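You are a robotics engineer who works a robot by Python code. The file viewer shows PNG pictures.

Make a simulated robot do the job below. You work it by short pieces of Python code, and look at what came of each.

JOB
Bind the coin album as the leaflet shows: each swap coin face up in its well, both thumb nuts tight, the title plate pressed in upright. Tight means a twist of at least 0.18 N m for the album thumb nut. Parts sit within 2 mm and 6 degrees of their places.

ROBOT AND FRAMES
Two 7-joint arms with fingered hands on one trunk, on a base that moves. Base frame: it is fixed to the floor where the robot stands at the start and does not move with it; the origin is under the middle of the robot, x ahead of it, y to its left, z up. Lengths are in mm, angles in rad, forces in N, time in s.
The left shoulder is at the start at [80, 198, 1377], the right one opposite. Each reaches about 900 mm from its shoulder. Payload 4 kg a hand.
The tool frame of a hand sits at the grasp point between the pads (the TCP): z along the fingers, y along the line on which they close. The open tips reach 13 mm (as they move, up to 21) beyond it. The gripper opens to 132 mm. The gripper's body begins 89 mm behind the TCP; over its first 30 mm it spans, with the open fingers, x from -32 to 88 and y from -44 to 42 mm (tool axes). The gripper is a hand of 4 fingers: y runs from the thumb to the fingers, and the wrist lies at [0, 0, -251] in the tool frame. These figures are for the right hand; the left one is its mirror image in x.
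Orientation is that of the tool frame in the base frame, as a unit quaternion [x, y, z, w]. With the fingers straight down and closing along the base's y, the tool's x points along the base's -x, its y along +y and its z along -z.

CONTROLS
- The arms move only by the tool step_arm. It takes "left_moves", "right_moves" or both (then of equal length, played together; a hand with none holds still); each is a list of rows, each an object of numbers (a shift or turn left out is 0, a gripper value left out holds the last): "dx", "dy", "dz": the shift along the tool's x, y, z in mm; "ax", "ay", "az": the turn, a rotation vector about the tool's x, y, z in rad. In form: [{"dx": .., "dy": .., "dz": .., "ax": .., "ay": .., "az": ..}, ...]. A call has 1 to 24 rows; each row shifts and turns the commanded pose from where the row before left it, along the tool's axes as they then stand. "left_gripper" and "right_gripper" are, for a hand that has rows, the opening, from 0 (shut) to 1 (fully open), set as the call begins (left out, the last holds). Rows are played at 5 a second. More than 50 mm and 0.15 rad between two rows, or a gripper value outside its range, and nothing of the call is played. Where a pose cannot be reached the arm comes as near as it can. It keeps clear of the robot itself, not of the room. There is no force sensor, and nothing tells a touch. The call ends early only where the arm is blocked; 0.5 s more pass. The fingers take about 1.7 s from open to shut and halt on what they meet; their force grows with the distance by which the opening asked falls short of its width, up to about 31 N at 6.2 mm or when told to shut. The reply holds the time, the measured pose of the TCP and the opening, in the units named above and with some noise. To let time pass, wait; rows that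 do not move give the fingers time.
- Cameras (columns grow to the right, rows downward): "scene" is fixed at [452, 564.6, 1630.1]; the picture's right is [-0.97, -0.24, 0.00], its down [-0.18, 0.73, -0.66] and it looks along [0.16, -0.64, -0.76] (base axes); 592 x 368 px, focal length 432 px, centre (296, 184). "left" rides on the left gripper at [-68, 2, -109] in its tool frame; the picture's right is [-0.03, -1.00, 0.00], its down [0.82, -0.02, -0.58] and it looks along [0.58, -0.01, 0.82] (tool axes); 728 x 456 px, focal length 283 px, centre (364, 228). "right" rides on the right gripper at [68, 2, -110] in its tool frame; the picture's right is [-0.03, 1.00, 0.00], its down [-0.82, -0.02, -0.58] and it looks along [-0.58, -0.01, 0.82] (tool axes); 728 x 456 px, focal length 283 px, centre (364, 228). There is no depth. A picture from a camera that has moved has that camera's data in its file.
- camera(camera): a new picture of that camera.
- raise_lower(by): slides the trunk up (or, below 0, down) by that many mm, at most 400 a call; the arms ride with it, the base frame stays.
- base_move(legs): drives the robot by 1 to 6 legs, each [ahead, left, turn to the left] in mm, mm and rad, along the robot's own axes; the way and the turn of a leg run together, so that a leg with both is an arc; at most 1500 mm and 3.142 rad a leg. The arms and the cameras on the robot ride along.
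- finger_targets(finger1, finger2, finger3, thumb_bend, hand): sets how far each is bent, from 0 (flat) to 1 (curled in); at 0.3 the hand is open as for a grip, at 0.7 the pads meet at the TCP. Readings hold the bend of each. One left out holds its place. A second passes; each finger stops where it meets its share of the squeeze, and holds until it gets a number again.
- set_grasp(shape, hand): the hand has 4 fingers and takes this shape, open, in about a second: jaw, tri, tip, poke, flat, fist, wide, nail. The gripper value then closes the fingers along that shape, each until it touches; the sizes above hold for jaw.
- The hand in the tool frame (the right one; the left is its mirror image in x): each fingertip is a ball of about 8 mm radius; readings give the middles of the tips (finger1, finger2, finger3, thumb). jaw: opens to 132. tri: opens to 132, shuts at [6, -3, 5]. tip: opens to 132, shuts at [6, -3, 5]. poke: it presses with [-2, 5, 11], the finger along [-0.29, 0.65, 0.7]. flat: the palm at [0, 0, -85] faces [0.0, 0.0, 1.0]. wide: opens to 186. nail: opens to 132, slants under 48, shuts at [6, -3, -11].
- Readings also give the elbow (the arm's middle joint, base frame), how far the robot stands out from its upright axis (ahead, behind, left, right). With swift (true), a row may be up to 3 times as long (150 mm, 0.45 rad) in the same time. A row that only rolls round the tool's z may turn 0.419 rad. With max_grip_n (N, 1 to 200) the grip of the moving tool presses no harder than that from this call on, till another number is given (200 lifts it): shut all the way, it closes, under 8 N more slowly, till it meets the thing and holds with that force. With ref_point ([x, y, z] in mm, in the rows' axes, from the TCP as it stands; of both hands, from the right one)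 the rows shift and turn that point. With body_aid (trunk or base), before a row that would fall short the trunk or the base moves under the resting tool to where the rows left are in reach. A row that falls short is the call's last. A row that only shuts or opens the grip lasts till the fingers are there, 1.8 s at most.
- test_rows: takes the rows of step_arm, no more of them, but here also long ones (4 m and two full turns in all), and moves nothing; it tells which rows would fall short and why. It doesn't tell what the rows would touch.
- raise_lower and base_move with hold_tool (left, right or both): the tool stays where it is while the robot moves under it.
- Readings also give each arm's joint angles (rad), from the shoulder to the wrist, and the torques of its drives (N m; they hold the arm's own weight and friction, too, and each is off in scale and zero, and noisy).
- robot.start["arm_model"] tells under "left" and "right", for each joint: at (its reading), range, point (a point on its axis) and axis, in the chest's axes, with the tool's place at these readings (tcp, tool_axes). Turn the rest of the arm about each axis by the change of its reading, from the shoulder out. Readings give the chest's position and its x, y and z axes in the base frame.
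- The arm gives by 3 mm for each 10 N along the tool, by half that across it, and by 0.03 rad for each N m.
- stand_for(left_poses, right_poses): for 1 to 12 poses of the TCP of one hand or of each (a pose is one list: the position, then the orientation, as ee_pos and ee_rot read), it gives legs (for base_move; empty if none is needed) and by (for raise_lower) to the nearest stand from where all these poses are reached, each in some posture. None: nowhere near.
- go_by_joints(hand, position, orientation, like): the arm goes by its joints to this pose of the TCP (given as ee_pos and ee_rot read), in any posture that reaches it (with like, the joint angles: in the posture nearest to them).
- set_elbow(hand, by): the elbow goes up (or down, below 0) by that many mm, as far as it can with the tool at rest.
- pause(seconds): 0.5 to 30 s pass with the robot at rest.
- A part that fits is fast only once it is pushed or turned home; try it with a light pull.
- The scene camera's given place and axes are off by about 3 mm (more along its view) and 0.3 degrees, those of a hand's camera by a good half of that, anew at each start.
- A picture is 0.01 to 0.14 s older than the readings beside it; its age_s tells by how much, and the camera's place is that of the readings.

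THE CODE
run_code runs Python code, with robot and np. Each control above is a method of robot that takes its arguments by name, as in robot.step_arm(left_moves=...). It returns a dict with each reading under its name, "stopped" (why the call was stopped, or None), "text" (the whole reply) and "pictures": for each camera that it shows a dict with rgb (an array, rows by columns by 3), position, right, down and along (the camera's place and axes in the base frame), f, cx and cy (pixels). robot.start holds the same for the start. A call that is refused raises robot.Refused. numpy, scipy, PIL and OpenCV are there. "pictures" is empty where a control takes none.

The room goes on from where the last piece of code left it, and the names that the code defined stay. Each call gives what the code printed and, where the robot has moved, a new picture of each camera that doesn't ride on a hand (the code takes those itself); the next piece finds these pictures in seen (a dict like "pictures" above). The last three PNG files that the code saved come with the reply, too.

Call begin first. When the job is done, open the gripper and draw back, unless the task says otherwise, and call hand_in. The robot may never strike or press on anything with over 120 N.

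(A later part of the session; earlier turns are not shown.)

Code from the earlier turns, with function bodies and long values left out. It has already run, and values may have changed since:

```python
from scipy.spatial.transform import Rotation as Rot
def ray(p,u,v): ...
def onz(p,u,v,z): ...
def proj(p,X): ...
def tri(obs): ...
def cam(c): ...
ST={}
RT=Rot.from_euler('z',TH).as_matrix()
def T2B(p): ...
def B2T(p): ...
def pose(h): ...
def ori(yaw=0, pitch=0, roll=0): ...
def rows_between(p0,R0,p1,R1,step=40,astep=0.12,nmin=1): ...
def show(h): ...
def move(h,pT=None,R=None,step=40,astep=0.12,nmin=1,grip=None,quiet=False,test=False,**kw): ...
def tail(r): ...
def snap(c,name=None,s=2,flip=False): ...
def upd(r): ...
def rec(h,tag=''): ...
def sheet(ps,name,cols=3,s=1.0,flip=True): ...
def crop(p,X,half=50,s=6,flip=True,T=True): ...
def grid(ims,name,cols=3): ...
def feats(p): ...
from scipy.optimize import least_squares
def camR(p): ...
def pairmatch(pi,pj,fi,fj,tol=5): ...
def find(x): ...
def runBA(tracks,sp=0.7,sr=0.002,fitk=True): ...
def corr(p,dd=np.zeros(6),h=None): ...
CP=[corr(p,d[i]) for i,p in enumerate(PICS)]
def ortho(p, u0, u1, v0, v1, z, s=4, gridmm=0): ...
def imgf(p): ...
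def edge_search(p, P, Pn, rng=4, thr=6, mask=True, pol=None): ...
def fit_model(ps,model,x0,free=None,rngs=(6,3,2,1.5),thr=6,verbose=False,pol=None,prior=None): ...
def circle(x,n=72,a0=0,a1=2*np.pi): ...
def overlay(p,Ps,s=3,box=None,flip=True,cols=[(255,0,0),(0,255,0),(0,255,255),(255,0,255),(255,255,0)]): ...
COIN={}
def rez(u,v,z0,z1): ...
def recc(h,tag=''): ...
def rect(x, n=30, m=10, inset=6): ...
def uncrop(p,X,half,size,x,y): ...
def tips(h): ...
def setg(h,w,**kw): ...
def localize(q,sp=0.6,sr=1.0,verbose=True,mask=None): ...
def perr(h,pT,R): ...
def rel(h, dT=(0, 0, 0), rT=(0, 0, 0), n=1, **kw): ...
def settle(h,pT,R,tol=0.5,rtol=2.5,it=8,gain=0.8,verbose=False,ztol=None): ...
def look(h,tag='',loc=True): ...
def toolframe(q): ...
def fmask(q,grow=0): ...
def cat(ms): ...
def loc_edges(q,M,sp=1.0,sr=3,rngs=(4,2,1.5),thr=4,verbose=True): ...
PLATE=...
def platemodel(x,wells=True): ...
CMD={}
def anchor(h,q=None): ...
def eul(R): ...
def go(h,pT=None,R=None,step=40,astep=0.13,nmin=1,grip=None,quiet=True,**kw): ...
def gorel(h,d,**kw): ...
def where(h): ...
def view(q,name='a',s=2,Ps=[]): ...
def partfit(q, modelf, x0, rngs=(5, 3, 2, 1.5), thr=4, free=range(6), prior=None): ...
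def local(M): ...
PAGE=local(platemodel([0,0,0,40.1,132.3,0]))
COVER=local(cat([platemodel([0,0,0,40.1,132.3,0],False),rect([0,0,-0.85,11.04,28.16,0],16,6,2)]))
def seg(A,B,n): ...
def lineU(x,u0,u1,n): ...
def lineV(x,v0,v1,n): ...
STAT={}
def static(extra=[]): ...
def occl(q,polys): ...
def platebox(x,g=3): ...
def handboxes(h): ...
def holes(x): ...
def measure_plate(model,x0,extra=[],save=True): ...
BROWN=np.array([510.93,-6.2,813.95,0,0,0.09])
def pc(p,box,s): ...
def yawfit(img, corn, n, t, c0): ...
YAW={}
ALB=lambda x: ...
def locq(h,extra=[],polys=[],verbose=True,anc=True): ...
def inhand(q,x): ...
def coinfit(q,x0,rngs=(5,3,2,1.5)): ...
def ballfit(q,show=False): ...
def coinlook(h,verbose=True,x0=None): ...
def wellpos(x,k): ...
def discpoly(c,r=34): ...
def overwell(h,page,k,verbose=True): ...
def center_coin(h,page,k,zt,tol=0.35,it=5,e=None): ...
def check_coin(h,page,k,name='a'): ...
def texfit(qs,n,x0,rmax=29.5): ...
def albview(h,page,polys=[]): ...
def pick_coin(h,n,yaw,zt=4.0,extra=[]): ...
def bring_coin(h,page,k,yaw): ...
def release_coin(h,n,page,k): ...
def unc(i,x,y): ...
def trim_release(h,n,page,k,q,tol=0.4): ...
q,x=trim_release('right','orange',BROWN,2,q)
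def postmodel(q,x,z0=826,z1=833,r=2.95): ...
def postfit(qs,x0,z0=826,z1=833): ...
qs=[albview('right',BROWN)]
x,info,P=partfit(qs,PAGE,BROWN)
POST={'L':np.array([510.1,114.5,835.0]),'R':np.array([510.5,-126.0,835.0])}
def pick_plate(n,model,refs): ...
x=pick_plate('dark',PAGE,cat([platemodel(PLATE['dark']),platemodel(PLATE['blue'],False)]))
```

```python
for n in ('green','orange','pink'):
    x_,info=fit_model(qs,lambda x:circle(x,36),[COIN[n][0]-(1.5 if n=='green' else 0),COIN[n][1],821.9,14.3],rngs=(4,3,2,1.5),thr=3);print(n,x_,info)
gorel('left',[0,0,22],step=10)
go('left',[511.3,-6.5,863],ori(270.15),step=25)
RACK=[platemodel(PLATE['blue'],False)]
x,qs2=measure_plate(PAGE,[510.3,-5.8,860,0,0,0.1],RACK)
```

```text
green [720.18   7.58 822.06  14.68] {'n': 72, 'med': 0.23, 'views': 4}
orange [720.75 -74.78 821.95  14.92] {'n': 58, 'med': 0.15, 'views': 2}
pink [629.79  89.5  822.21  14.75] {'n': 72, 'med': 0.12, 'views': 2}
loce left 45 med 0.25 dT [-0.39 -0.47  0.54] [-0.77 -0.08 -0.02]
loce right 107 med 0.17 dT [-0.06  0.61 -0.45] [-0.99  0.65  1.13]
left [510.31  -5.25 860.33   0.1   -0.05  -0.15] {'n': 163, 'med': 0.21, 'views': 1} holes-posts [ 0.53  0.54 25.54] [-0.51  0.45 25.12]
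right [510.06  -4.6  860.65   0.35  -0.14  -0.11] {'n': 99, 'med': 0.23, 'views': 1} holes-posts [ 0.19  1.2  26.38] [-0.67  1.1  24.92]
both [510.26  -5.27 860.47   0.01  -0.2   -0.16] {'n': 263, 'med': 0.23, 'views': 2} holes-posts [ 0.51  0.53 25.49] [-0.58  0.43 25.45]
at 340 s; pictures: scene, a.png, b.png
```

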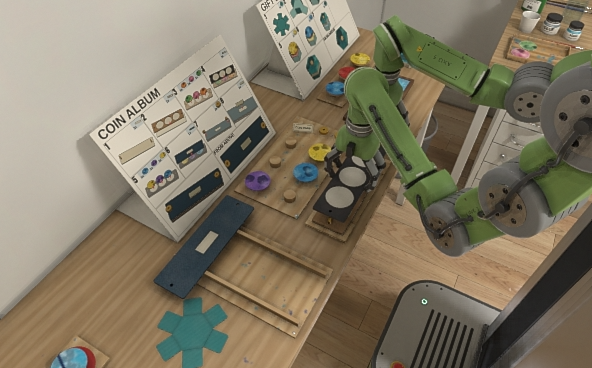

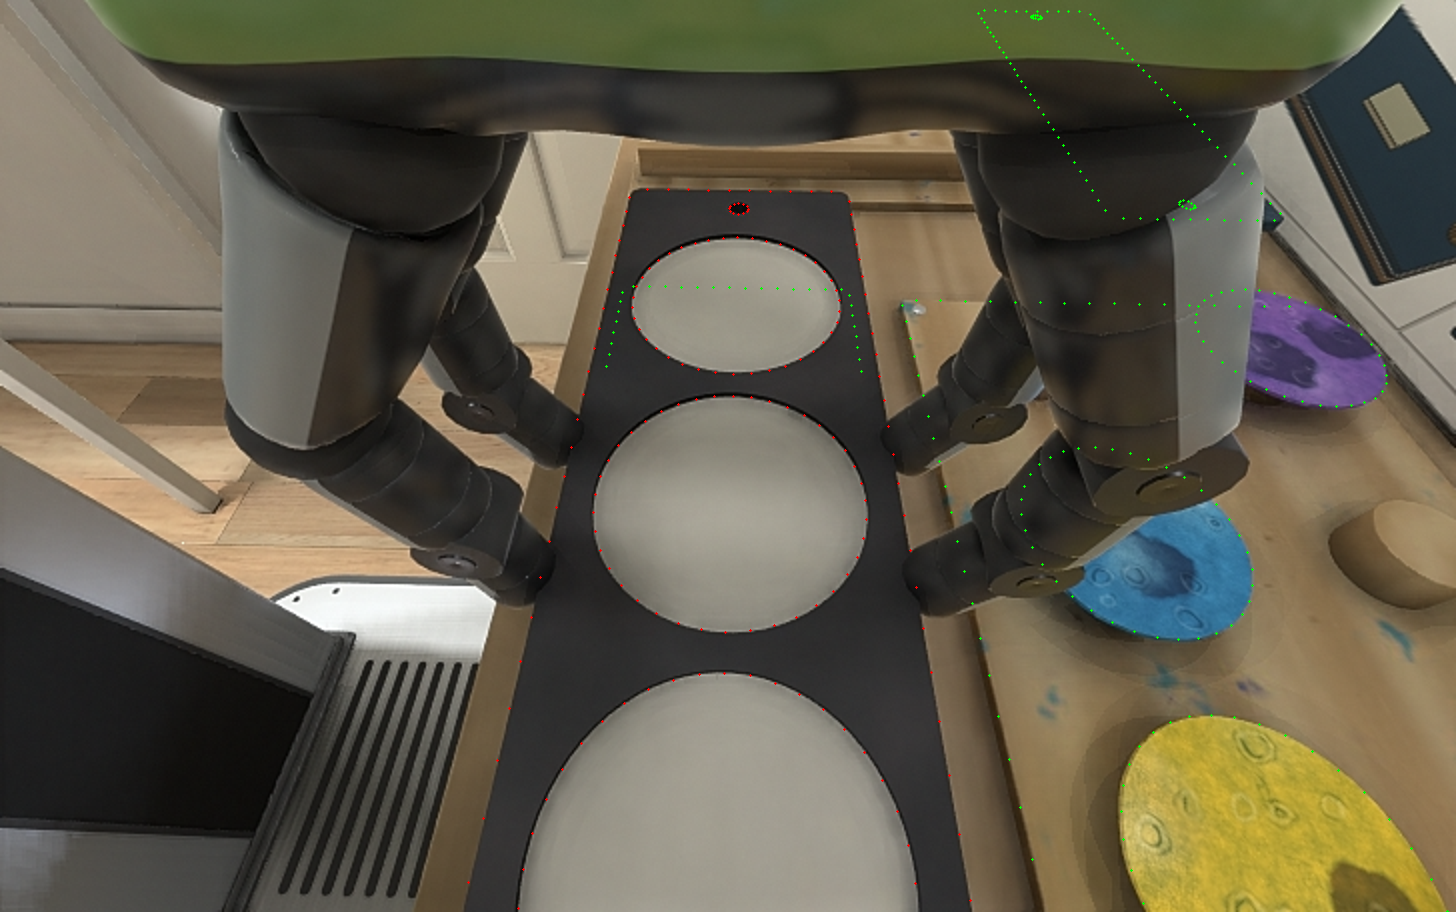

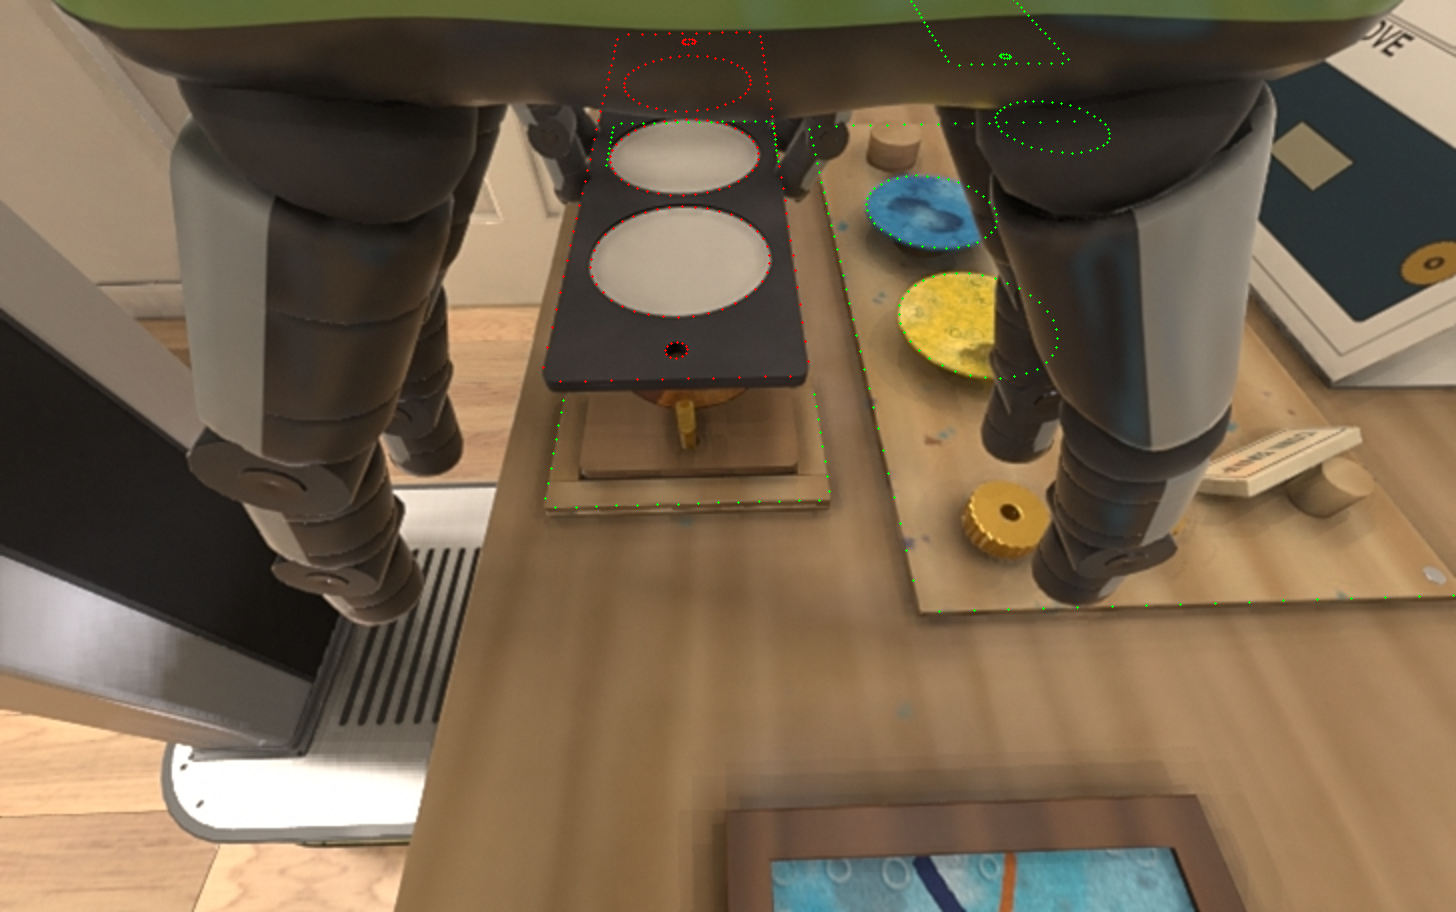

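```python
PED={'green':[720.18,7.58,822.06,14.75],'orange':[720.7,-74.78,822.0,14.8],'pink':[629.8,89.5,822.1,14.75]}
for n in PED: STAT['ped'+n]=circle(PED[n],24)
def align_plate(model,x,z,refs,tol=0.55,it=5):
    mid=(POST['L']+POST['R'])/2;yaw=np.degrees(np.arctan2(POST['R'][0]-POST['L'][0],240.5))
    for i in range(it):
        dy=yaw-x[5]
        R=CMD['left'][1] if abs(dy)<0.1 else Rot.from_euler('z',dy,degrees=True)*CMD['left'][1]
        go('left',B2T(CMD['left'][0])+np.array([mid[0]-x[0],mid[1]-x[1],z-x[2]])*([1,1,1] if i==0 else [0.8,0.8,0.8]),R,step=6)
        x,qs=measure_plate(model,[mid[0],mid[1],z,x[3],x[4],yaw],refs,save=False)
        hl,hr=holes(x)
        if max(np.hypot(*(hl-POST['L'])[:2]),np.hypot(*(hr-POST['R'])[:2]))<tol: return x,qs,True
    return x,qs,False
def thread_plate(model,x,refs):
    ims=[]
    for dz in (-3.5,-5):
        gorel('left',[0,-0.2,dz],step=1.7);x0=x.copy();x0[2]+=dz
        x,qs=measure_plate(model,x0,refs,save=False)
        ims+=[crop(qs[0],POST['L'],40,5),crop(qs[1],POST['R'],40,5)]
        if abs(x[3]-x0[3])>0.4 or x[2]>x0[2]+1.3: print('resists');break
    grid(ims,'a',4);return x,qs
x,qs2,ok=align_plate(PAGE,x,842,RACK)
if ok: x,qs2=thread_plate(PAGE,x,RACK)
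```

```text
loce left 53 med 0.2 dT [-0.05 -0.23 -0.41] [ 0.01 -0.14 -0.45]
loce right 102 med 0.15 dT [-0.06  0.58 -0.4 ] [-0.96  0.61  1.04]
left [510.34  -5.74 841.85   0.06  -0.02  -0.19] {'n': 163, 'med': 0.21, 'views': 1} holes-posts [0.63 0.06 6.98] [-0.55 -0.04  6.73]
right [510.25  -5.53 841.81   0.09  -0.14  -0.14] {'n': 118, 'med': 0.16, 'views': 1} holes-posts [0.45 0.27 7.  ] [-0.55  0.17  6.63]
both [510.32  -5.73 841.89   0.04  -0.1   -0.18] {'n': 281, 'med': 0.2, 'views': 2} holes-posts [0.6  0.07 6.96] [-0.55 -0.03  6.81]
loce left 51 med 0.21 dT [-0.49 -0.16  0.  ] [ 0.31  0.02 -0.31]
loce right 102 med 0.15 dT [-0.06  0.58 -0.42] [-0.93  0.59  1.06]
left [509.93  -5.81 841.85   0.06  -0.03   0.33] {'n': 163, 'med': 0.22, 'views': 1} holes-posts [-0.86 -0.02  6.98] [ 0.13 -0.11  6.73]
right [509.83  -5.54 842.05   0.14  -0.09   0.34] {'n': 118, 'med': 0.19, 'views': 1} holes-posts [-0.98  0.25  7.33] [0.04 0.16 6.77]
both [509.92  -5.84 842.01  -0.01  -0.08   0.33] {'n': 281, 'med': 0.22, 'views': 2} holes-posts [-0.87 -0.04  6.99] [ 0.1  -0.14  7.04]
loce left 50 med 0.18 dT [ 0.42 -0.2   0.98] [ 0.6  -0.56  0.11]
loce right 102 med 0.15 dT [-0.06  0.59 -0.41] [-1.02  0.62  1.05]
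left [510.76  -5.01 841.42   0.12   0.11  -0.12] {'n': 163, 'med': 0.21, 'views': 1} holes-posts [0.92 0.79 6.67] [-0.    0.69  6.17]
right [510.6   -4.74 841.43   0.12   0.04  -0.14] {'n': 118, 'med': 0.18, 'views': 1} holes-posts [0.81 1.06 6.67] [-0.2   0.96  6.18]
both [510.72  -5.03 841.54   0.05   0.03  -0.15] {'n': 281, 'med': 0.22, 'views': 2} holes-posts [0.93 0.77 6.65] [-0.09  0.67  6.43]
loce left 50 med 0.21 dT [-0.37 -0.45  0.06] [-0.03  0.43  0.25]
loce right 102 med 0.15 dT [-0.08  0.6  -0.41] [-1.01  0.61  1.01]
left [510.28  -5.79 842.33   0.15   0.18   0.3 ] {'n': 163, 'med': 0.21, 'views': 1} holes-posts [-0.45  0.01  7.64] [ 0.42 -0.08  7.02]
right [510.04  -5.55 842.49   0.21   0.02   0.38] {'n': 117, 'med': 0.17, 'views': 1} holes-posts [-0.86  0.25  7.92] [0.34 0.15 7.05]
both [510.24  -5.81 842.46   0.08   0.06   0.3 ] {'n': 281, 'med': 0.22, 'views': 2} holes-posts [-0.48 -0.01  7.63] [ 0.37 -0.11  7.28]
loce left 45 med 0.2 dT [-0.3   0.24  0.44] [ 0.67 -1.11  0.04]
loce right 101 med 0.16 dT [-0.03  0.58 -0.41] [-0.98  0.64  1.09]
left [510.03  -6.44 838.32   0.31  -0.02   0.25] {'n': 162, 'med': 0.23, 'views': 1} holes-posts [-0.59 -0.65  3.96] [ 0.05 -0.74  2.67]
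right [509.73  -6.28 838.58   0.31   0.02   0.34] {'n': 124, 'med': 0.16, 'views': 1} holes-posts [-1.09 -0.49  4.22] [-0.06 -0.58  2.94]
both [510.01  -6.51 838.56   0.2   -0.01   0.23] {'n': 285, 'med': 0.25, 'views': 2} holes-posts [-0.59 -0.71  3.99] [-0.   -0.81  3.14]
loce left 41 med 0.2 dT [ 0.31 -0.15 -0.49] [-0.21  0.18 -0.89]
loce right 101 med 0.18 dT [-0.02  0.55 -0.4 ] [-1.05  0.67  1.08]
left [509.64  -6.69 833.72   0.31   0.08   0.11] {'n': 159, 'med': 0.22, 'views': 1} holes-posts [-0.69 -0.89 -0.63] [-0.64 -0.99 -1.94]
right [509.62  -6.27 833.72   0.51   0.07   0.17] {'n': 130, 'med': 0.22, 'views': 1} holes-posts [-0.84 -0.48 -0.21] [-0.51 -0.57 -2.35]
both [509.65  -6.7  833.78   0.3    0.07   0.12] {'n': 287, 'med': 0.21, 'views': 2} holes-posts [-0.71 -0.9  -0.6 ] [-0.6  -0.99 -1.84]
at 350 s; pictures: scene, a.png
```

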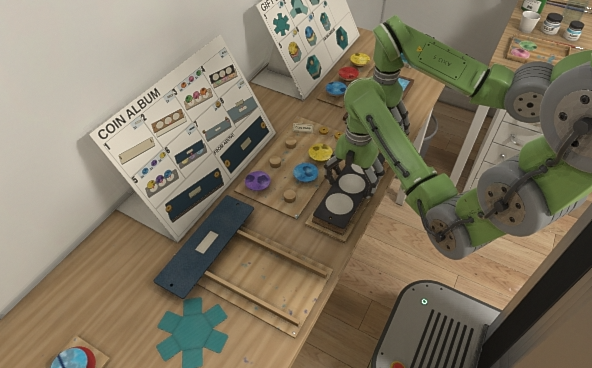

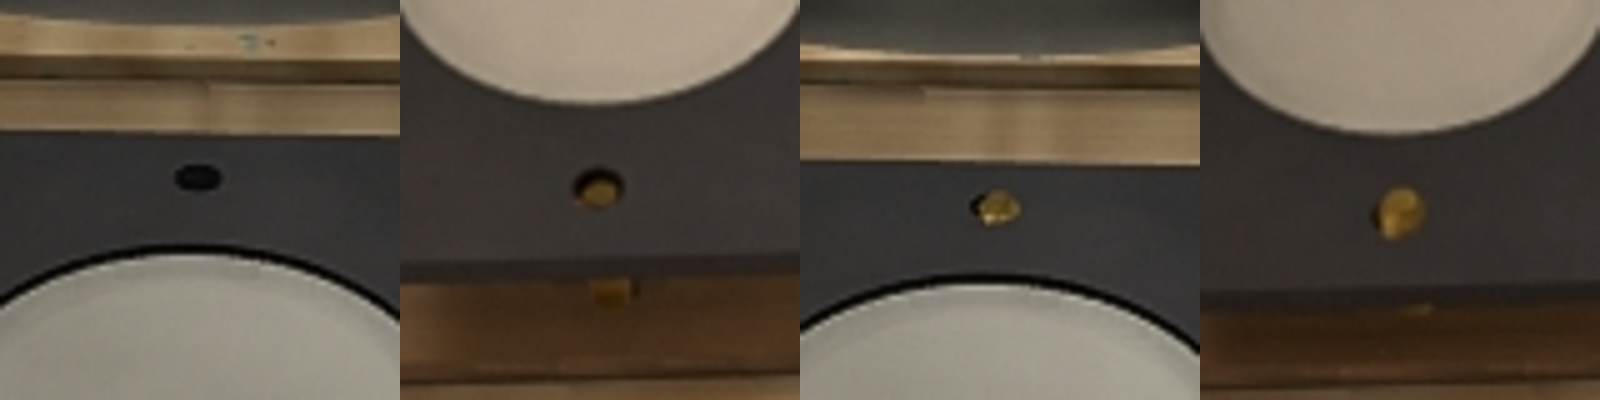

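```python
def lower_release(model,x,zf,refs):
    mid=(POST['L']+POST['R'])/2
    zm=(x[2]+zf+2.5)/2
    gorel('left',[(mid[0]-x[0])*0.8,(mid[1]-x[1])*0.8,zm-x[2]],step=3)
    x,qs=measure_plate(model,[mid[0],mid[1],zm,x[3],x[4],x[5]],refs,save=False)
    gorel('left',[(mid[0]-x[0])*0.8,(mid[1]-x[1])*0.8,zf+2.5-x[2]],step=3)
    x,qs=measure_plate(model,[mid[0],mid[1],zf+2.5,x[3],x[4],x[5]],refs,save=False)
    setg('left',92)
    gorel('left',[0,0,35],step=10)
    x,qs=measure_plate(model,[mid[0],mid[1],zf,0,0,0.1],refs,save=False)
    anchor('left',qs[0]);anchor('right',qs[1])
    grid([overlay(q,[],1.3) for q in qs],'a',2)
    return x,qs
x,qs2=lower_release(PAGE,x,819.0,RACK)
```

```text
loce left 47 med 0.39 dT [-1.16 -0.11 -0.3 ] [-1.16  1.4   0.82]
loce right 105 med 0.15 dT [-0.07  0.6  -0.44] [-0.91  0.58  1.01]
left [510.65  -5.84 828.49   0.15   0.18   0.34] {'n': 158, 'med': 0.22, 'views': 1} holes-posts [-0.15 -0.04 -6.21] [ 0.86 -0.13 -6.82]
right [510.58  -5.28 827.97   0.41  -0.03   0.28] {'n': 135, 'med': 0.23, 'views': 1} holes-posts [-0.11  0.51 -6.16] [ 0.68  0.42 -7.9 ]
both [510.61  -5.82 828.35   0.23   0.06   0.32] {'n': 296, 'med': 0.25, 'views': 2} holes-posts [-0.16 -0.02 -6.16] [ 0.79 -0.11 -7.14]
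loce left 55 med 0.16 dT [-0.5  -0.64 -0.91] [-0.04 -0.06 -1.28]
loce right 105 med 0.18 dT [-0.02  0.6  -0.45] [-0.99  0.8   1.24]
left [510.34  -5.94 821.3    0.16   0.1    0.28] {'n': 157, 'med': 0.21, 'views': 1} holes-posts [ -0.34  -0.14 -13.36] [  0.41  -0.24 -14.04]
right [510.29  -5.65 821.32   0.39   0.03   0.34] {'n': 143, 'med': 0.21, 'views': 1} holes-posts [ -0.52   0.15 -12.85] [  0.51   0.06 -14.51]
both [510.33  -5.94 821.31   0.19   0.03   0.29] {'n': 301, 'med': 0.22, 'views': 2} holes-posts [ -0.39  -0.14 -13.29] [  0.44  -0.23 -14.09]
loce left 74 med 0.16 dT [-0.6  0.3 -0.2] [-0.56  0.23  1.34]
loce right 108 med 0.16 dT [ 0.05  0.6  -0.44] [-0.91  0.74  1.18]
left [510.32  -6.12 819.23  -0.1    0.06   0.36] {'n': 171, 'med': 0.19, 'views': 1} holes-posts [ -0.53  -0.32 -15.99] [  0.57  -0.41 -15.55]
right [510.17  -5.67 819.08   0.11  -0.11   0.37] {'n': 168, 'med': 0.23, 'views': 1} holes-posts [ -0.71   0.13 -15.69] [  0.45   0.04 -16.15]
both [510.28  -6.1  819.22  -0.09  -0.07   0.34] {'n': 340, 'med': 0.2, 'views': 2} holes-posts [ -0.55  -0.3  -15.97] [  0.5   -0.39 -15.58]
at 357 s; pictures: scene, a.png
```

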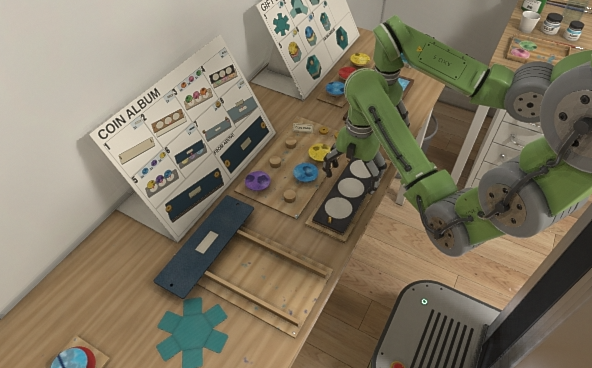

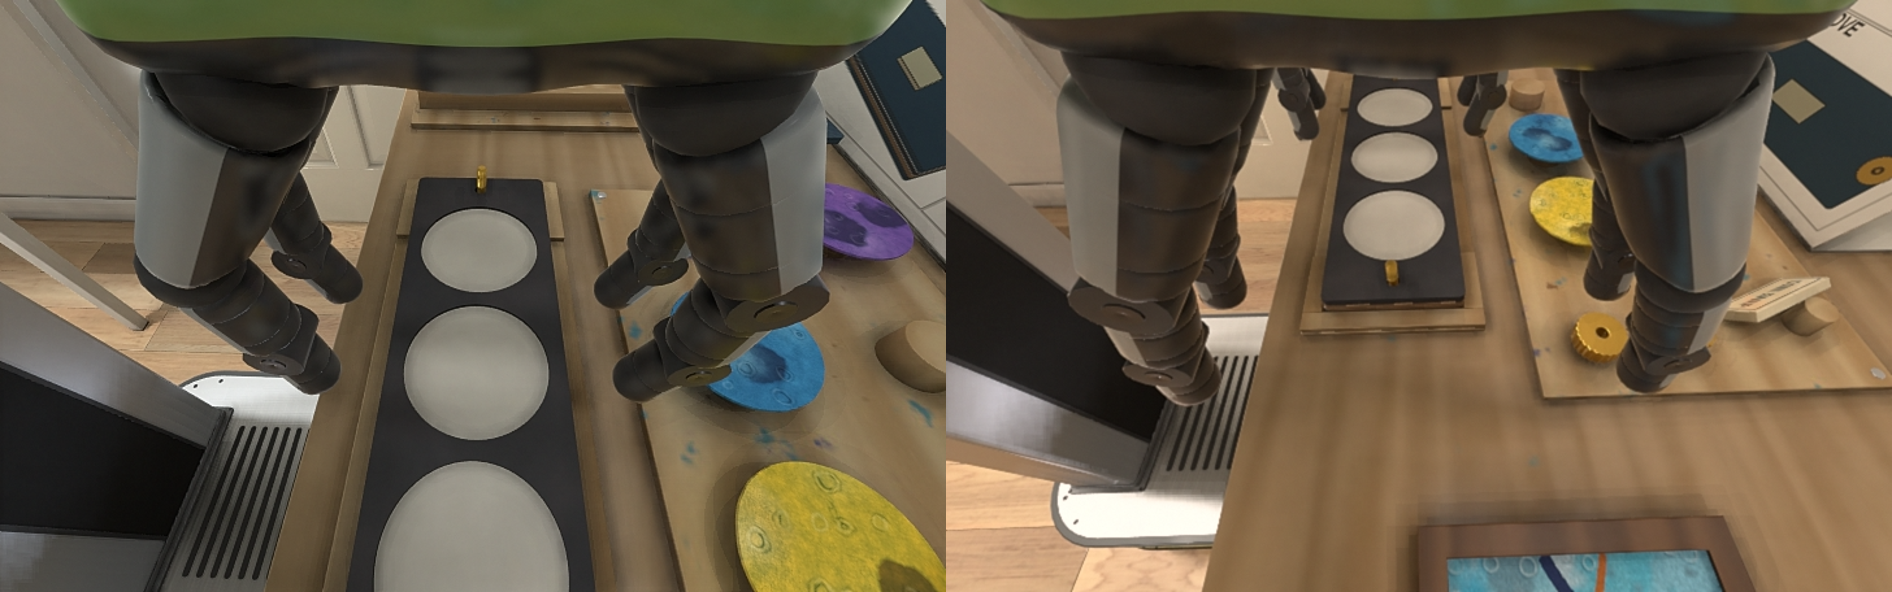

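```python
DARK=np.array([510.27,-6.05,819.2,0,0,0.35])
go('right',[560,-270,900],ori(60))
gorel('left',[0,0,8]);go('left',[580,-30,866],ori(180))
pick_coin('left','yellow',105,extra=[ALB(DARK)])
q,e=bring_coin('left',DARK,0,105+YAW['yellow'])
q,x=trim_release('left','yellow',DARK,0,q)
```

```text
coin in hand [-0.24 -0.17  3.62] tilt x,y [ 0.9  -0.62] {'n': 77, 'med': 0.12, 'views': 1} w 65.1 t 368.7
coin in hand [-0.03 -0.19  3.26] tilt x,y [-0.18 -0.69] {'n': 61, 'med': 0.1, 'views': 1} w 51.6 t 370.4
coin in hand [ 0.04 -0.24  3.39] tilt x,y [-0.07 -0.4 ] {'n': 61, 'med': 0.13, 'views': 1} w 51.6 t 371.6
coin in hand [-0.15 -0.21  2.94] [-0.96 -0.03] 0.14 coin-well [-1.66  0.66 21.12] tool (array([507.91,  66.61, 843.26]), array([74.42,  0.17,  0.1 ]))
coin in hand [-0.13 -0.21  2.82] [-0.97 -0.1 ] 0.19 coin-well [ 0.76 -0.52 12.92] tool (array([510.34,  65.46, 834.94]), array([74.42,  0.18,  0.05]))
coin in hand [-0.15 -0.21  2.79] [-1.01 -0.11] 0.18 coin-well [-0.13  0.37 13.32] tool (array([509.45,  66.33, 835.31]), array([74.43,  0.16,  0.05]))
coin in hand [-0.09 -0.23  2.9 ] [-0.82 -0.15] 0.17 coin-well [ 0.7  -0.09 13.72] tool (array([510.27,  65.93, 835.83]), array([74.43,  0.18,  0.08]))
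coin in hand [-0.14 -0.21  2.8 ] [-0.95 -0.17] 0.19 coin-well [-0.34  0.02 13.59] tool (array([509.24,  65.99, 835.59]), array([74.42,  0.15,  0.06]))
tex [-0.3 -0.5 13. ] [ 1.69 -0.07] 0.3888084737676145 4.26
coin in hand [-0.13 -0.22  2.82] [-0.95 -0.11] 0.17 coin-well [ 0.07  0.46 12.98] tool (array([509.65,  66.44, 835.01]), array([74.43,  0.18,  0.08]))
tex [ 0.11 -0.05 12.43] [ 1.71 -0.1 ] 0.38722800650041833 4.54
yellow after release [-0.42 -0.61 -0.8   0.18  0.12  2.27] 3.61
at 385 s; pictures: scene, a.png
```

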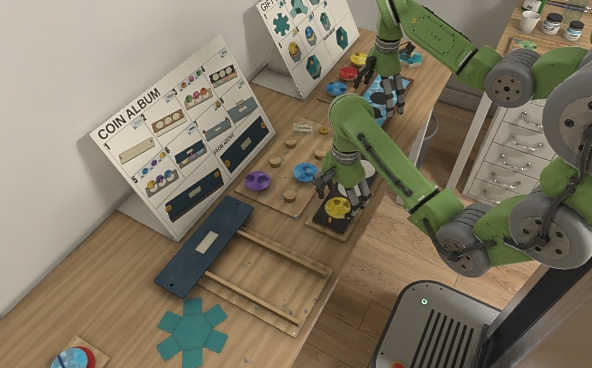

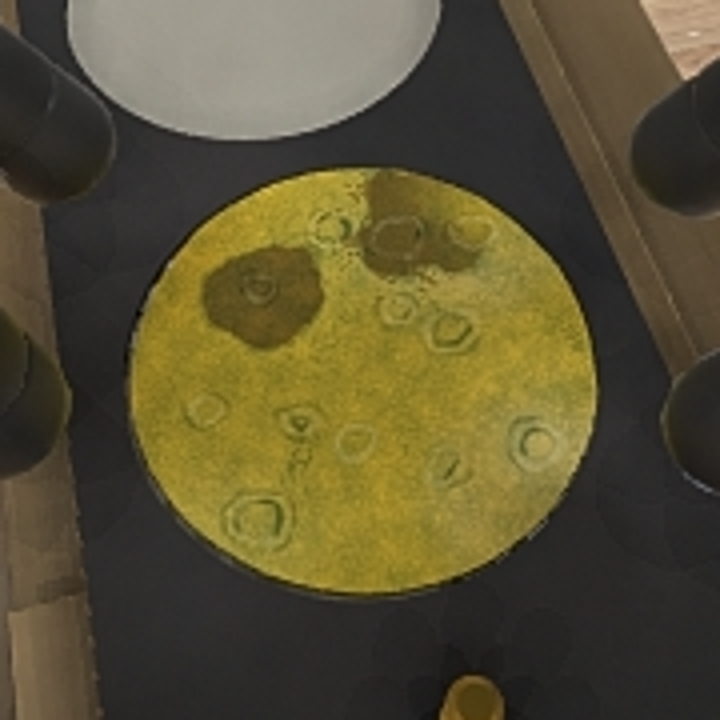

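```python
pick_coin('left','purple',165,zt=4.3,extra=[ALB(DARK),platemodel(PLATE['blue'],False)])
q,e=bring_coin('left',DARK,1,165+YAW['purple'])
q,x=trim_release('left','purple',DARK,1,q)
```

```text
coin in hand [0.46 0.56 6.29] tilt x,y [ 0.47 -0.14] {'n': 77, 'med': 0.2, 'views': 1} w 65.0 t 391.4
coin in hand [ 0.93 -0.45  5.05] tilt x,y [ 0.35 -0.1 ] {'n': 77, 'med': 0.15, 'views': 1} w 65.0 t 393.0
go left [722.35  90.54 825.53] [165.  -0.  -0.] read err [-1.83  1.24  3.07] [ 2.01 -1.99 -1.39] w 65.0
coin in hand [0.23 0.05 4.31] tilt x,y [ 0.66 -0.04] {'n': 77, 'med': 0.21, 'views': 1} w 65.0 t 393.9
coin in hand [ 0.   -0.29  3.56] tilt x,y [ 1.49 -0.07] {'n': 55, 'med': 0.16, 'views': 1} w 51.2 t 395.7
go left [722.35  90.54 829.53] [165.  -0.  -0.] read err [-2.75  1.19  2.17] [ 0.01 -4.   -1.39] w 51.2
coin in hand [-0.   -0.27  3.57] tilt x,y [ 1.54 -0.08] {'n': 56, 'med': 0.11, 'views': 1} w 51.2 t 397.1
coin in hand [-0.08 -0.24  3.21] [2.43 0.01] 0.12 coin-well [-1.5   1.02 20.73] tool (array([508.51,  -5.  , 843.14]), array([66.59,  0.23,  0.04]))
coin in hand [-0.06 -0.2   3.09] [ 2.27 -0.12] 0.11 coin-well [ 0.19 -0.29 12.89] tool (array([510.24,  -6.31, 835.18]), array([66.57,  0.19,  0.03]))
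tex [ 0.2  -0.44 12.92] [-1.21  1.09] 1.0060634715933219 4.66
coin in hand [-0.06 -0.2   3.1 ] [ 2.27 -0.13] 0.12 coin-well [ 0.17 -0.29 12.91] tool (array([510.22,  -6.32, 835.21]), array([66.57,  0.2 ,  0.02]))
tex [ 0.18 -0.45 12.94] [-1.23  1.11] 0.9913358861109884 4.04
coin in hand [-0.08 -0.2   3.09] [ 2.28 -0.12] 0.13 coin-well [ 0.56  0.01 13.28] tool (array([510.6 ,  -6.04, 835.57]), array([66.57,  0.22,  0.02]))
tex [ 0.57 -0.16 13.32] [-1.22  1.09] 1.002200509087615 4.41
coin in hand [-0.05 -0.2   3.1 ] [ 2.29 -0.19] 0.12 coin-well [-0.39  0.65 12.7 ] tool (array([509.67,  -5.37, 835.  ]), array([66.57,  0.2 ,  0.05]))
tex [-0.37  0.51 12.76] [-1.19  1.03] 1.022059226173198 4.54
coin in hand [-0.08 -0.18  3.08] [ 2.33 -0.26] 0.13 coin-well [ 0.04  0.98 13.17] tool (array([510.1 ,  -5.07, 835.45]), array([66.57,  0.21,  0.03]))
tex [ 0.07  0.81 13.21] [-1.17  1.1 ] 0.9970386667918376 4.67
coin in hand [-0.06 -0.21  3.1 ] [ 2.29 -0.04] 0.12 coin-well [ 0.08 -0.13 13.6 ] tool (array([510.12,  -6.15, 835.9 ]), array([66.58,  0.21,  0.02]))
tex [ 0.08 -0.29 13.63] [-1.21  1.12] 1.0009325938934097 4.6
purple after release [ 0.17 -0.05 -0.6  -0.11  0.4   1.71] 3.23
at 413 s; pictures: scene, a.png
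```

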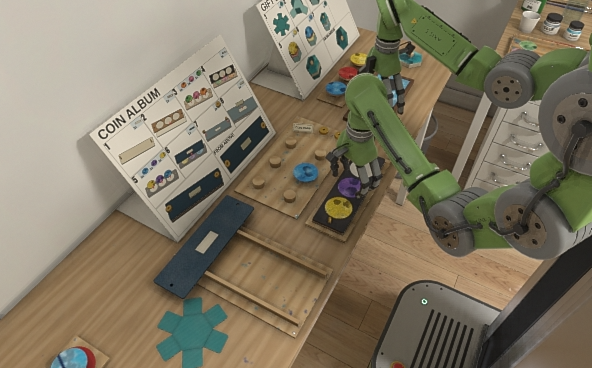

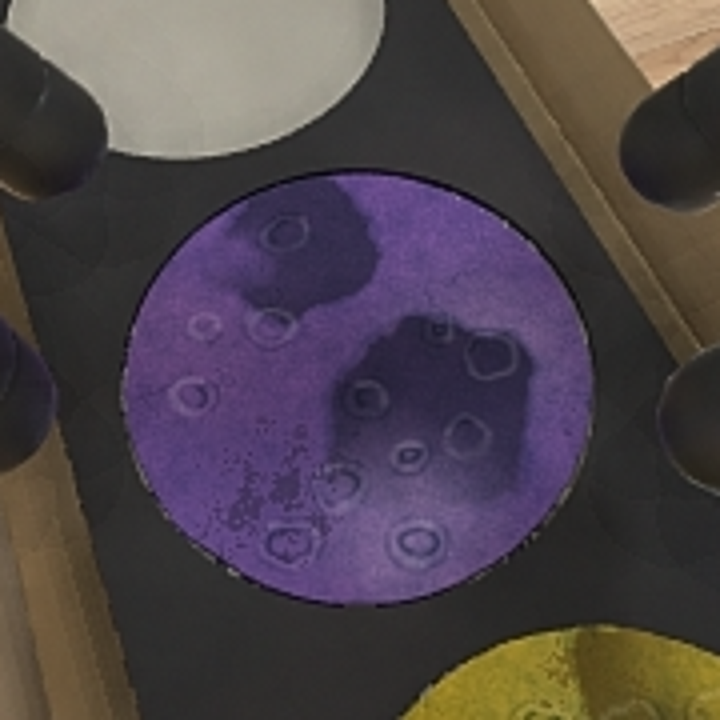

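```python
gorel('left',[0,0,14]);go('left',[570,10,864],ori(170))
pick_coin('left','blue',258,zt=4.5,extra=[ALB(DARK)])
go('left',[570,-30,862],ori(175),step=20,astep=0.1)
q,e=bring_coin('left',DARK,2,258+YAW['blue'])
q,x=trim_release('left','blue',DARK,2,q,tol=0.45)
```

```text
coin in hand [0.66 0.13 5.24] tilt x,y [0.17 0.19] {'n': 77, 'med': 0.14, 'views': 1} w 64.9 t 422.4
coin in hand [ 0.39 -0.3   4.59] tilt x,y [0.36 0.19] {'n': 77, 'med': 0.16, 'views': 1} w 64.9 t 423.3
coin in hand [ 0.58 -0.16  3.95] tilt x,y [ 0.11 -0.33] {'n': 60, 'med': 0.17, 'views': 1} w 51.1 t 425.1
coin in hand [ 0.7  -0.12  4.22] tilt x,y [ 0.4  -0.43] {'n': 60, 'med': 0.15, 'views': 1} w 51.1 t 426.3
coin in hand [0.62 0.04 3.93] [ 0.52 -1.23] 0.15 coin-well [-0.46 -1.74 21.68] tool (array([510.26, -79.28, 844.82]), array([93.82, -0.13,  0.16]))
coin in hand [ 0.66 -0.05  3.71] [-0.07 -0.95] 0.18 coin-well [ 0.5   0.45 11.37] tool (array([511.12, -77.06, 834.29]), array([93.85, -0.12,  0.31]))
coin in hand [ 0.59 -0.04  3.69] [ 0.04 -0.99] 0.15 coin-well [ 0.02  0.14 12.73] tool (array([510.65, -77.44, 835.62]), array([93.8 , -0.11,  0.28]))
tex [ 0.15 -0.58 11.69] [ 0.23 -0.3 ] 0.5473700113485336 4.74
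coin in hand [ 0.6  -0.05  3.7 ] [ 0.04 -0.98] 0.17 coin-well [-0.04  1.15 13.17] tool (array([510.6 , -76.43, 836.07]), array([93.81, -0.17,  0.3 ]))
tex [ 0.09  0.48 12.23] [ 0.32 -0.14] 0.5154552010428972 4.95
coin in hand [ 0.64 -0.05  3.71] [-0.02 -0.95] 0.16 coin-well [ 0.08  0.8  11.73] tool (array([510.71, -76.73, 834.64]), array([93.84, -0.18,  0.3 ]))
tex [ 0.2   0.18 10.82] [ 0.34 -0.2 ] 0.5768954407441527 5.09
blue after release [ 0.12  0.4  -0.41  0.09  0.36  1.18] 4.58
at 443 s; pictures: scene, a.png
```

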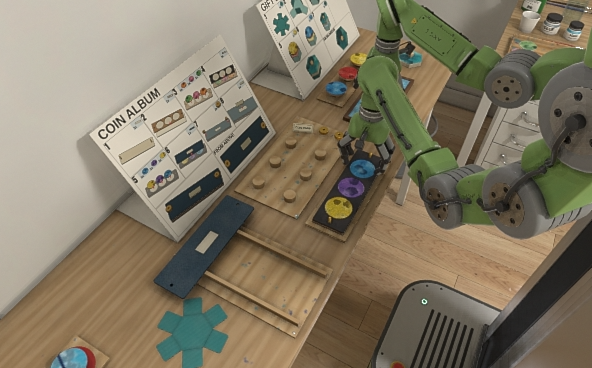

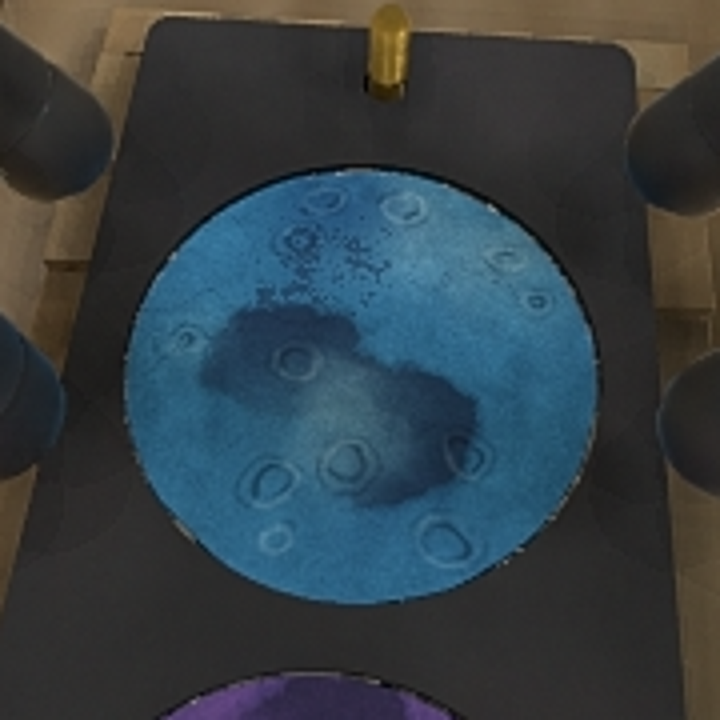

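```python
gorel('left',[0,0,20])
go('left',[530,-60,874],ori(100),grip=132);qs=[albview('left',DARK)]
go('left',[515,60,872],ori(90));qs.append(albview('left',DARK))
go('left',[580,0,900],ori(170));qs.append(albview('left',DARK))
go('left',[505,-5,885],ori(180));qs.append(albview('left',DARK));view(qs[-1],'a',2)
go('left',[540,30,872],ori(260));qs.append(albview('left',DARK))
go('right',[525,-185,875],ori(90));qs.append(albview('right',DARK))
print('posts',postfit(qs,POST['L']),postfit(qs,POST['R']))
x,info,P=partfit(qs,PAGE,DARK);print(x,info)
for k,n in enumerate(('yellow','purple','blue')):
    W=wellpos(DARK,k);use=[q for q in qs if np.linalg.norm(B2T(q['position'])-W)<215]
    x,rms=texfit(use,n,[*W,0,0,YAW[n]]);print(n,len(use),x-[*W,0,0,YAW[n]],rms)
for n in ('yellow','purple','blue'):
    x_,info=fit_model(qs,lambda x:circle(x,36),[COIN[n][0],COIN[n][1],822,14.75],free=[0,1],rngs=(4,3,2,1.5),thr=3);print(n,x_,info);PED[n]=x_;STAT['ped'+n]=circle(x_,24)
```

```text
posts (array([510.14, 114.09,   3.04]), 2, 0.09) (array([ 510.73, -125.98,    2.98]), 4, 0.17)
[510.19  -6.05 819.19  -0.    -0.31   0.39] {'n': 885, 'med': 0.22, 'views': 6}
yellow 5 [-0.33 -0.15 -0.21 -0.08  0.01  2.26] 2.96
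purple 5 [ 0.23  0.17 -0.31  0.3   0.05  1.74] 2.28
blue 4 [ 0.16  0.53 -0.12  0.14  0.15  1.2 ] 2.6
yellow [630.35 -74.61 822.    14.75] {'n': 129, 'med': 0.16, 'views': 6}
purple [720.01  89.61 822.    14.75] {'n': 77, 'med': 0.11, 'views': 3}
blue [630.2    7.45 822.    14.75] {'n': 161, 'med': 0.16, 'views': 5}
at 456 s; pictures: scene, a.png
```

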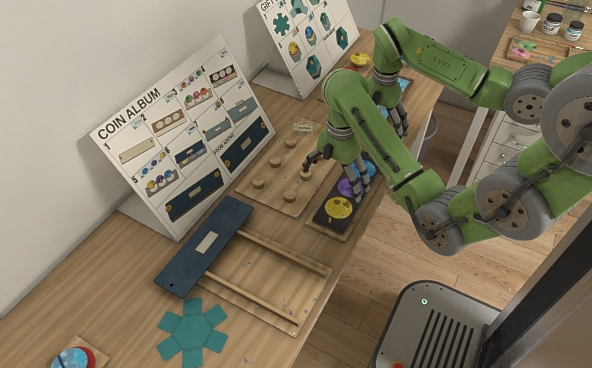

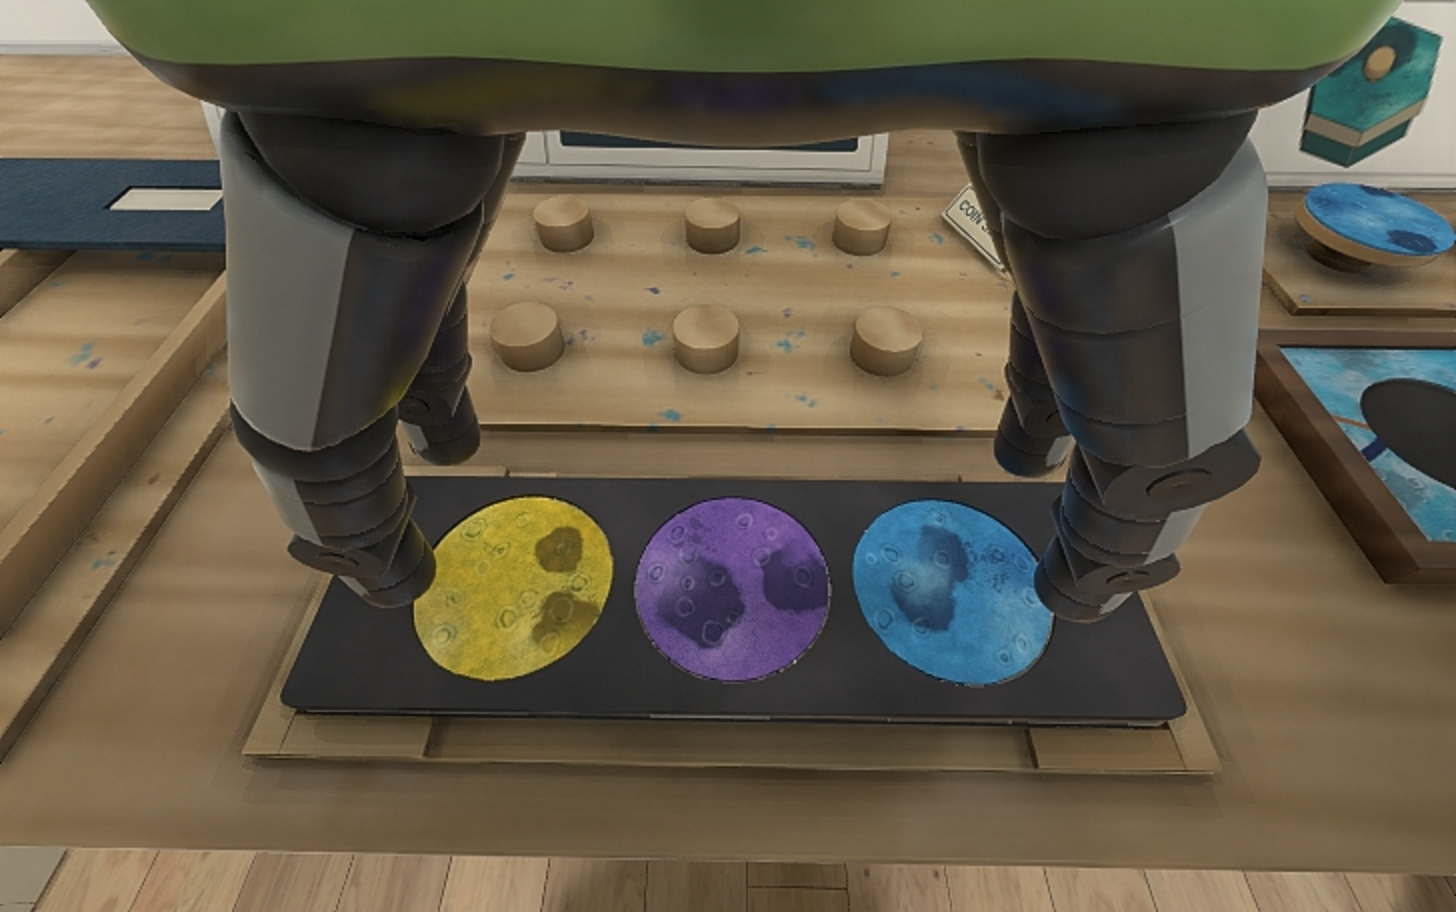

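```python
POST={'L':np.array([510.1,114.3,835.0]),'R':np.array([510.6,-126.0,835.0])}
p0,R0=CMD['left'];print(robot.test_rows(left_moves=rows_between(p0,R0,T2B([719.8,300,868]),ori(270))+[dict(dz=39)])['text'])
COVM=lambda x:(lambda R:((COVER[0]@R.T+x[:3])@RT.T,(COVER[1]@R.T+x[:3])@RT.T))(Rot.from_euler('xyz',x[3:6],degrees=True).as_matrix())
x=pick_plate('blue',COVER,COVM(np.array([719.8,300.05,827.25,0,0,0.13])))
```

```text
every row is in reach
left fingertips at the last pose, as now bent (base frame): [[839.0, 63.0, 825.0], [848.0, 98.0, 825.0], [705.0, 137.0, 824.0], [696.0, 101.0, 824.0]]
loce left 113 med 0.18 dT [-0.42  0.25 -0.83] [0.41 0.14 1.02]
(array([719.25, 301.17, 847.86]), array([-89.77,   0.12,   0.08]))
loce left 113 med 0.18 dT [1.29 0.75 1.18] [-0.31 -1.32  0.25]
(array([719.9 , 299.92, 829.3 ]), array([-89.76,   0.02,   0.09]))
75.1 [[-17.9, 44.8, 5.6], [17.6, 44.8, 4.8], [17.9, -45.1, 5.1], [-18.0, -45.9, 5.5]]
[719.13 300.48 838.03  -0.     0.02  -0.29] {'n': 104, 'med': 0.18, 'views': 1} [ 0.16 -0.25  1.79] 73.8
at 466 s; pictures: scene, a.png
```

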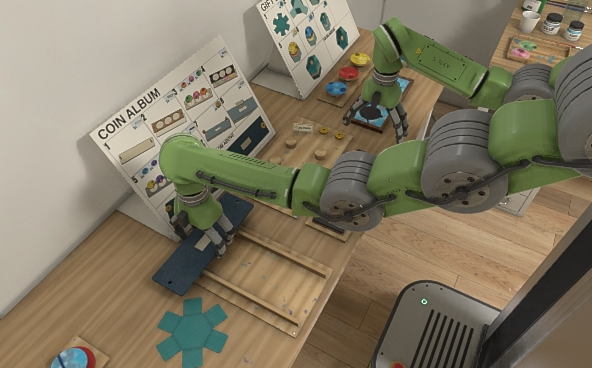

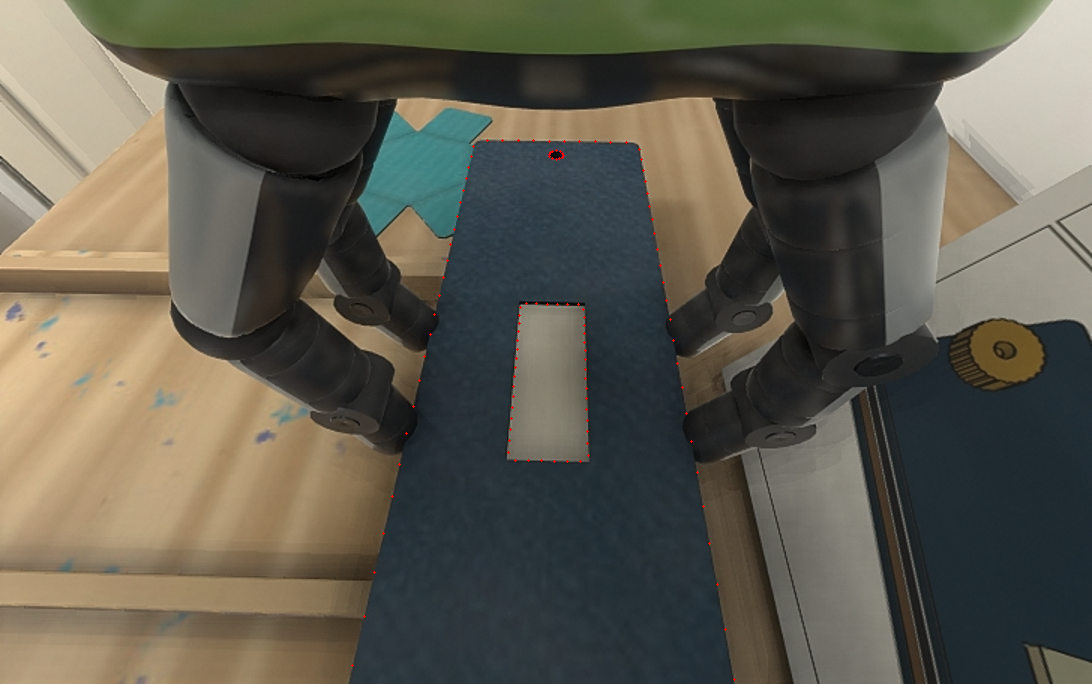

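```python
gorel('left',[0,0,24],step=10)
go('left',[600,230,864],ori(270.4),step=25)
go('left',[510.6,-6,863],ori(270.5),step=25)
x,qs2=measure_plate(COVER,[510.3,-5.8,861,0,0,0.1],[],save=False)
x,qs2,ok=align_plate(COVER,x,842,[],tol=0.65)
print(ok)
grid([overlay(q,[],1.3) for q in qs2],'a',2)
```

```text
loce left 50 med 0.12 dT [-0.89  0.48  0.23] [0.14 0.32 0.23]
loce right 101 med 0.11 dT [ 1.2   0.79 -0.33] [-0.15 -1.06  0.91]
left [510.68  -9.   861.59  -0.17  -0.35   0.08] {'n': 105, 'med': 0.19, 'views': 1} holes-posts [ 0.41 -3.   26.23] [ 0.26 -3.3  26.96]
right [510.77  -8.36 862.13   0.28  -0.25   0.02] {'n': 57, 'med': 0.13, 'views': 1} holes-posts [ 0.61 -2.36 27.71] [ 0.22 -2.66 26.54]
both [510.68  -8.95 861.63  -0.2   -0.38   0.08] {'n': 165, 'med': 0.2, 'views': 2} holes-posts [ 0.41 -2.95 26.2 ] [ 0.26 -3.25 27.05]
loce left 31 med 0.09 dT [-0.88 -0.71  0.23] [-0.24  0.29 -0.88]
loce right 95 med 0.13 dT [ 1.2   0.79 -0.26] [-0.07 -1.13  0.91]
left [510.07  -4.23 841.59  -0.13  -0.27   0.12] {'n': 105, 'med': 0.18, 'views': 1} holes-posts [-0.28  1.77  6.31] [-0.28  1.47  6.87]
right [509.76  -4.   840.98  -0.35  -0.16   0.16] {'n': 87, 'med': 0.16, 'views': 1} holes-posts [-0.68  2.    5.24] [-0.5   1.7   6.71]
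both [510.    -4.21 841.63  -0.15  -0.41   0.08] {'n': 192, 'med': 0.22, 'views': 2} holes-posts [-0.26  1.79  6.31] [-0.44  1.49  6.96]
loce left 33 med 0.15 dT [ 0.07 -0.56  1.03] [-0.17 -0.46 -0.85]
loce right 94 med 0.13 dT [ 1.17  0.79 -0.29] [-0.03 -1.15  0.81]
left [510.09  -5.18 841.53  -0.18  -0.31   0.12] {'n': 105, 'med': 0.18, 'views': 1} holes-posts [-0.26  0.82  6.15] [-0.27  0.52  6.91]
right [509.89  -5.1  841.38  -0.35  -0.17   0.11] {'n': 87, 'med': 0.19, 'views': 1} holes-posts [-0.45  0.9   5.65] [-0.47  0.6   7.11]
both [510.03  -5.18 841.64  -0.24  -0.37   0.07] {'n': 191, 'med': 0.24, 'views': 2} holes-posts [-0.22  0.82  6.13] [-0.42  0.52  7.16]
loce left 32 med 0.13 dT [-1.52 -0.74  0.13] [-0.71  0.27 -0.43]
loce right 94 med 0.13 dT [ 1.18  0.78 -0.29] [ 0.01 -1.18  0.84]
left [510.09  -6.02 842.09  -0.13  -0.17   0.08] {'n': 105, 'med': 0.19, 'views': 1} holes-posts [-0.17 -0.02  6.82] [-0.35 -0.32  7.36]
right [509.99  -6.05 841.61  -0.34  -0.23   0.1 ] {'n': 88, 'med': 0.2, 'views': 1} holes-posts [-0.31 -0.05  5.9 ] [-0.41 -0.35  7.31]
both [510.06  -6.02 842.07  -0.12  -0.27   0.07] {'n': 193, 'med': 0.21, 'views': 2} holes-posts [-0.18 -0.02  6.83] [-0.41 -0.32  7.32]
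True
at 478 s; pictures: scene, a.png
```

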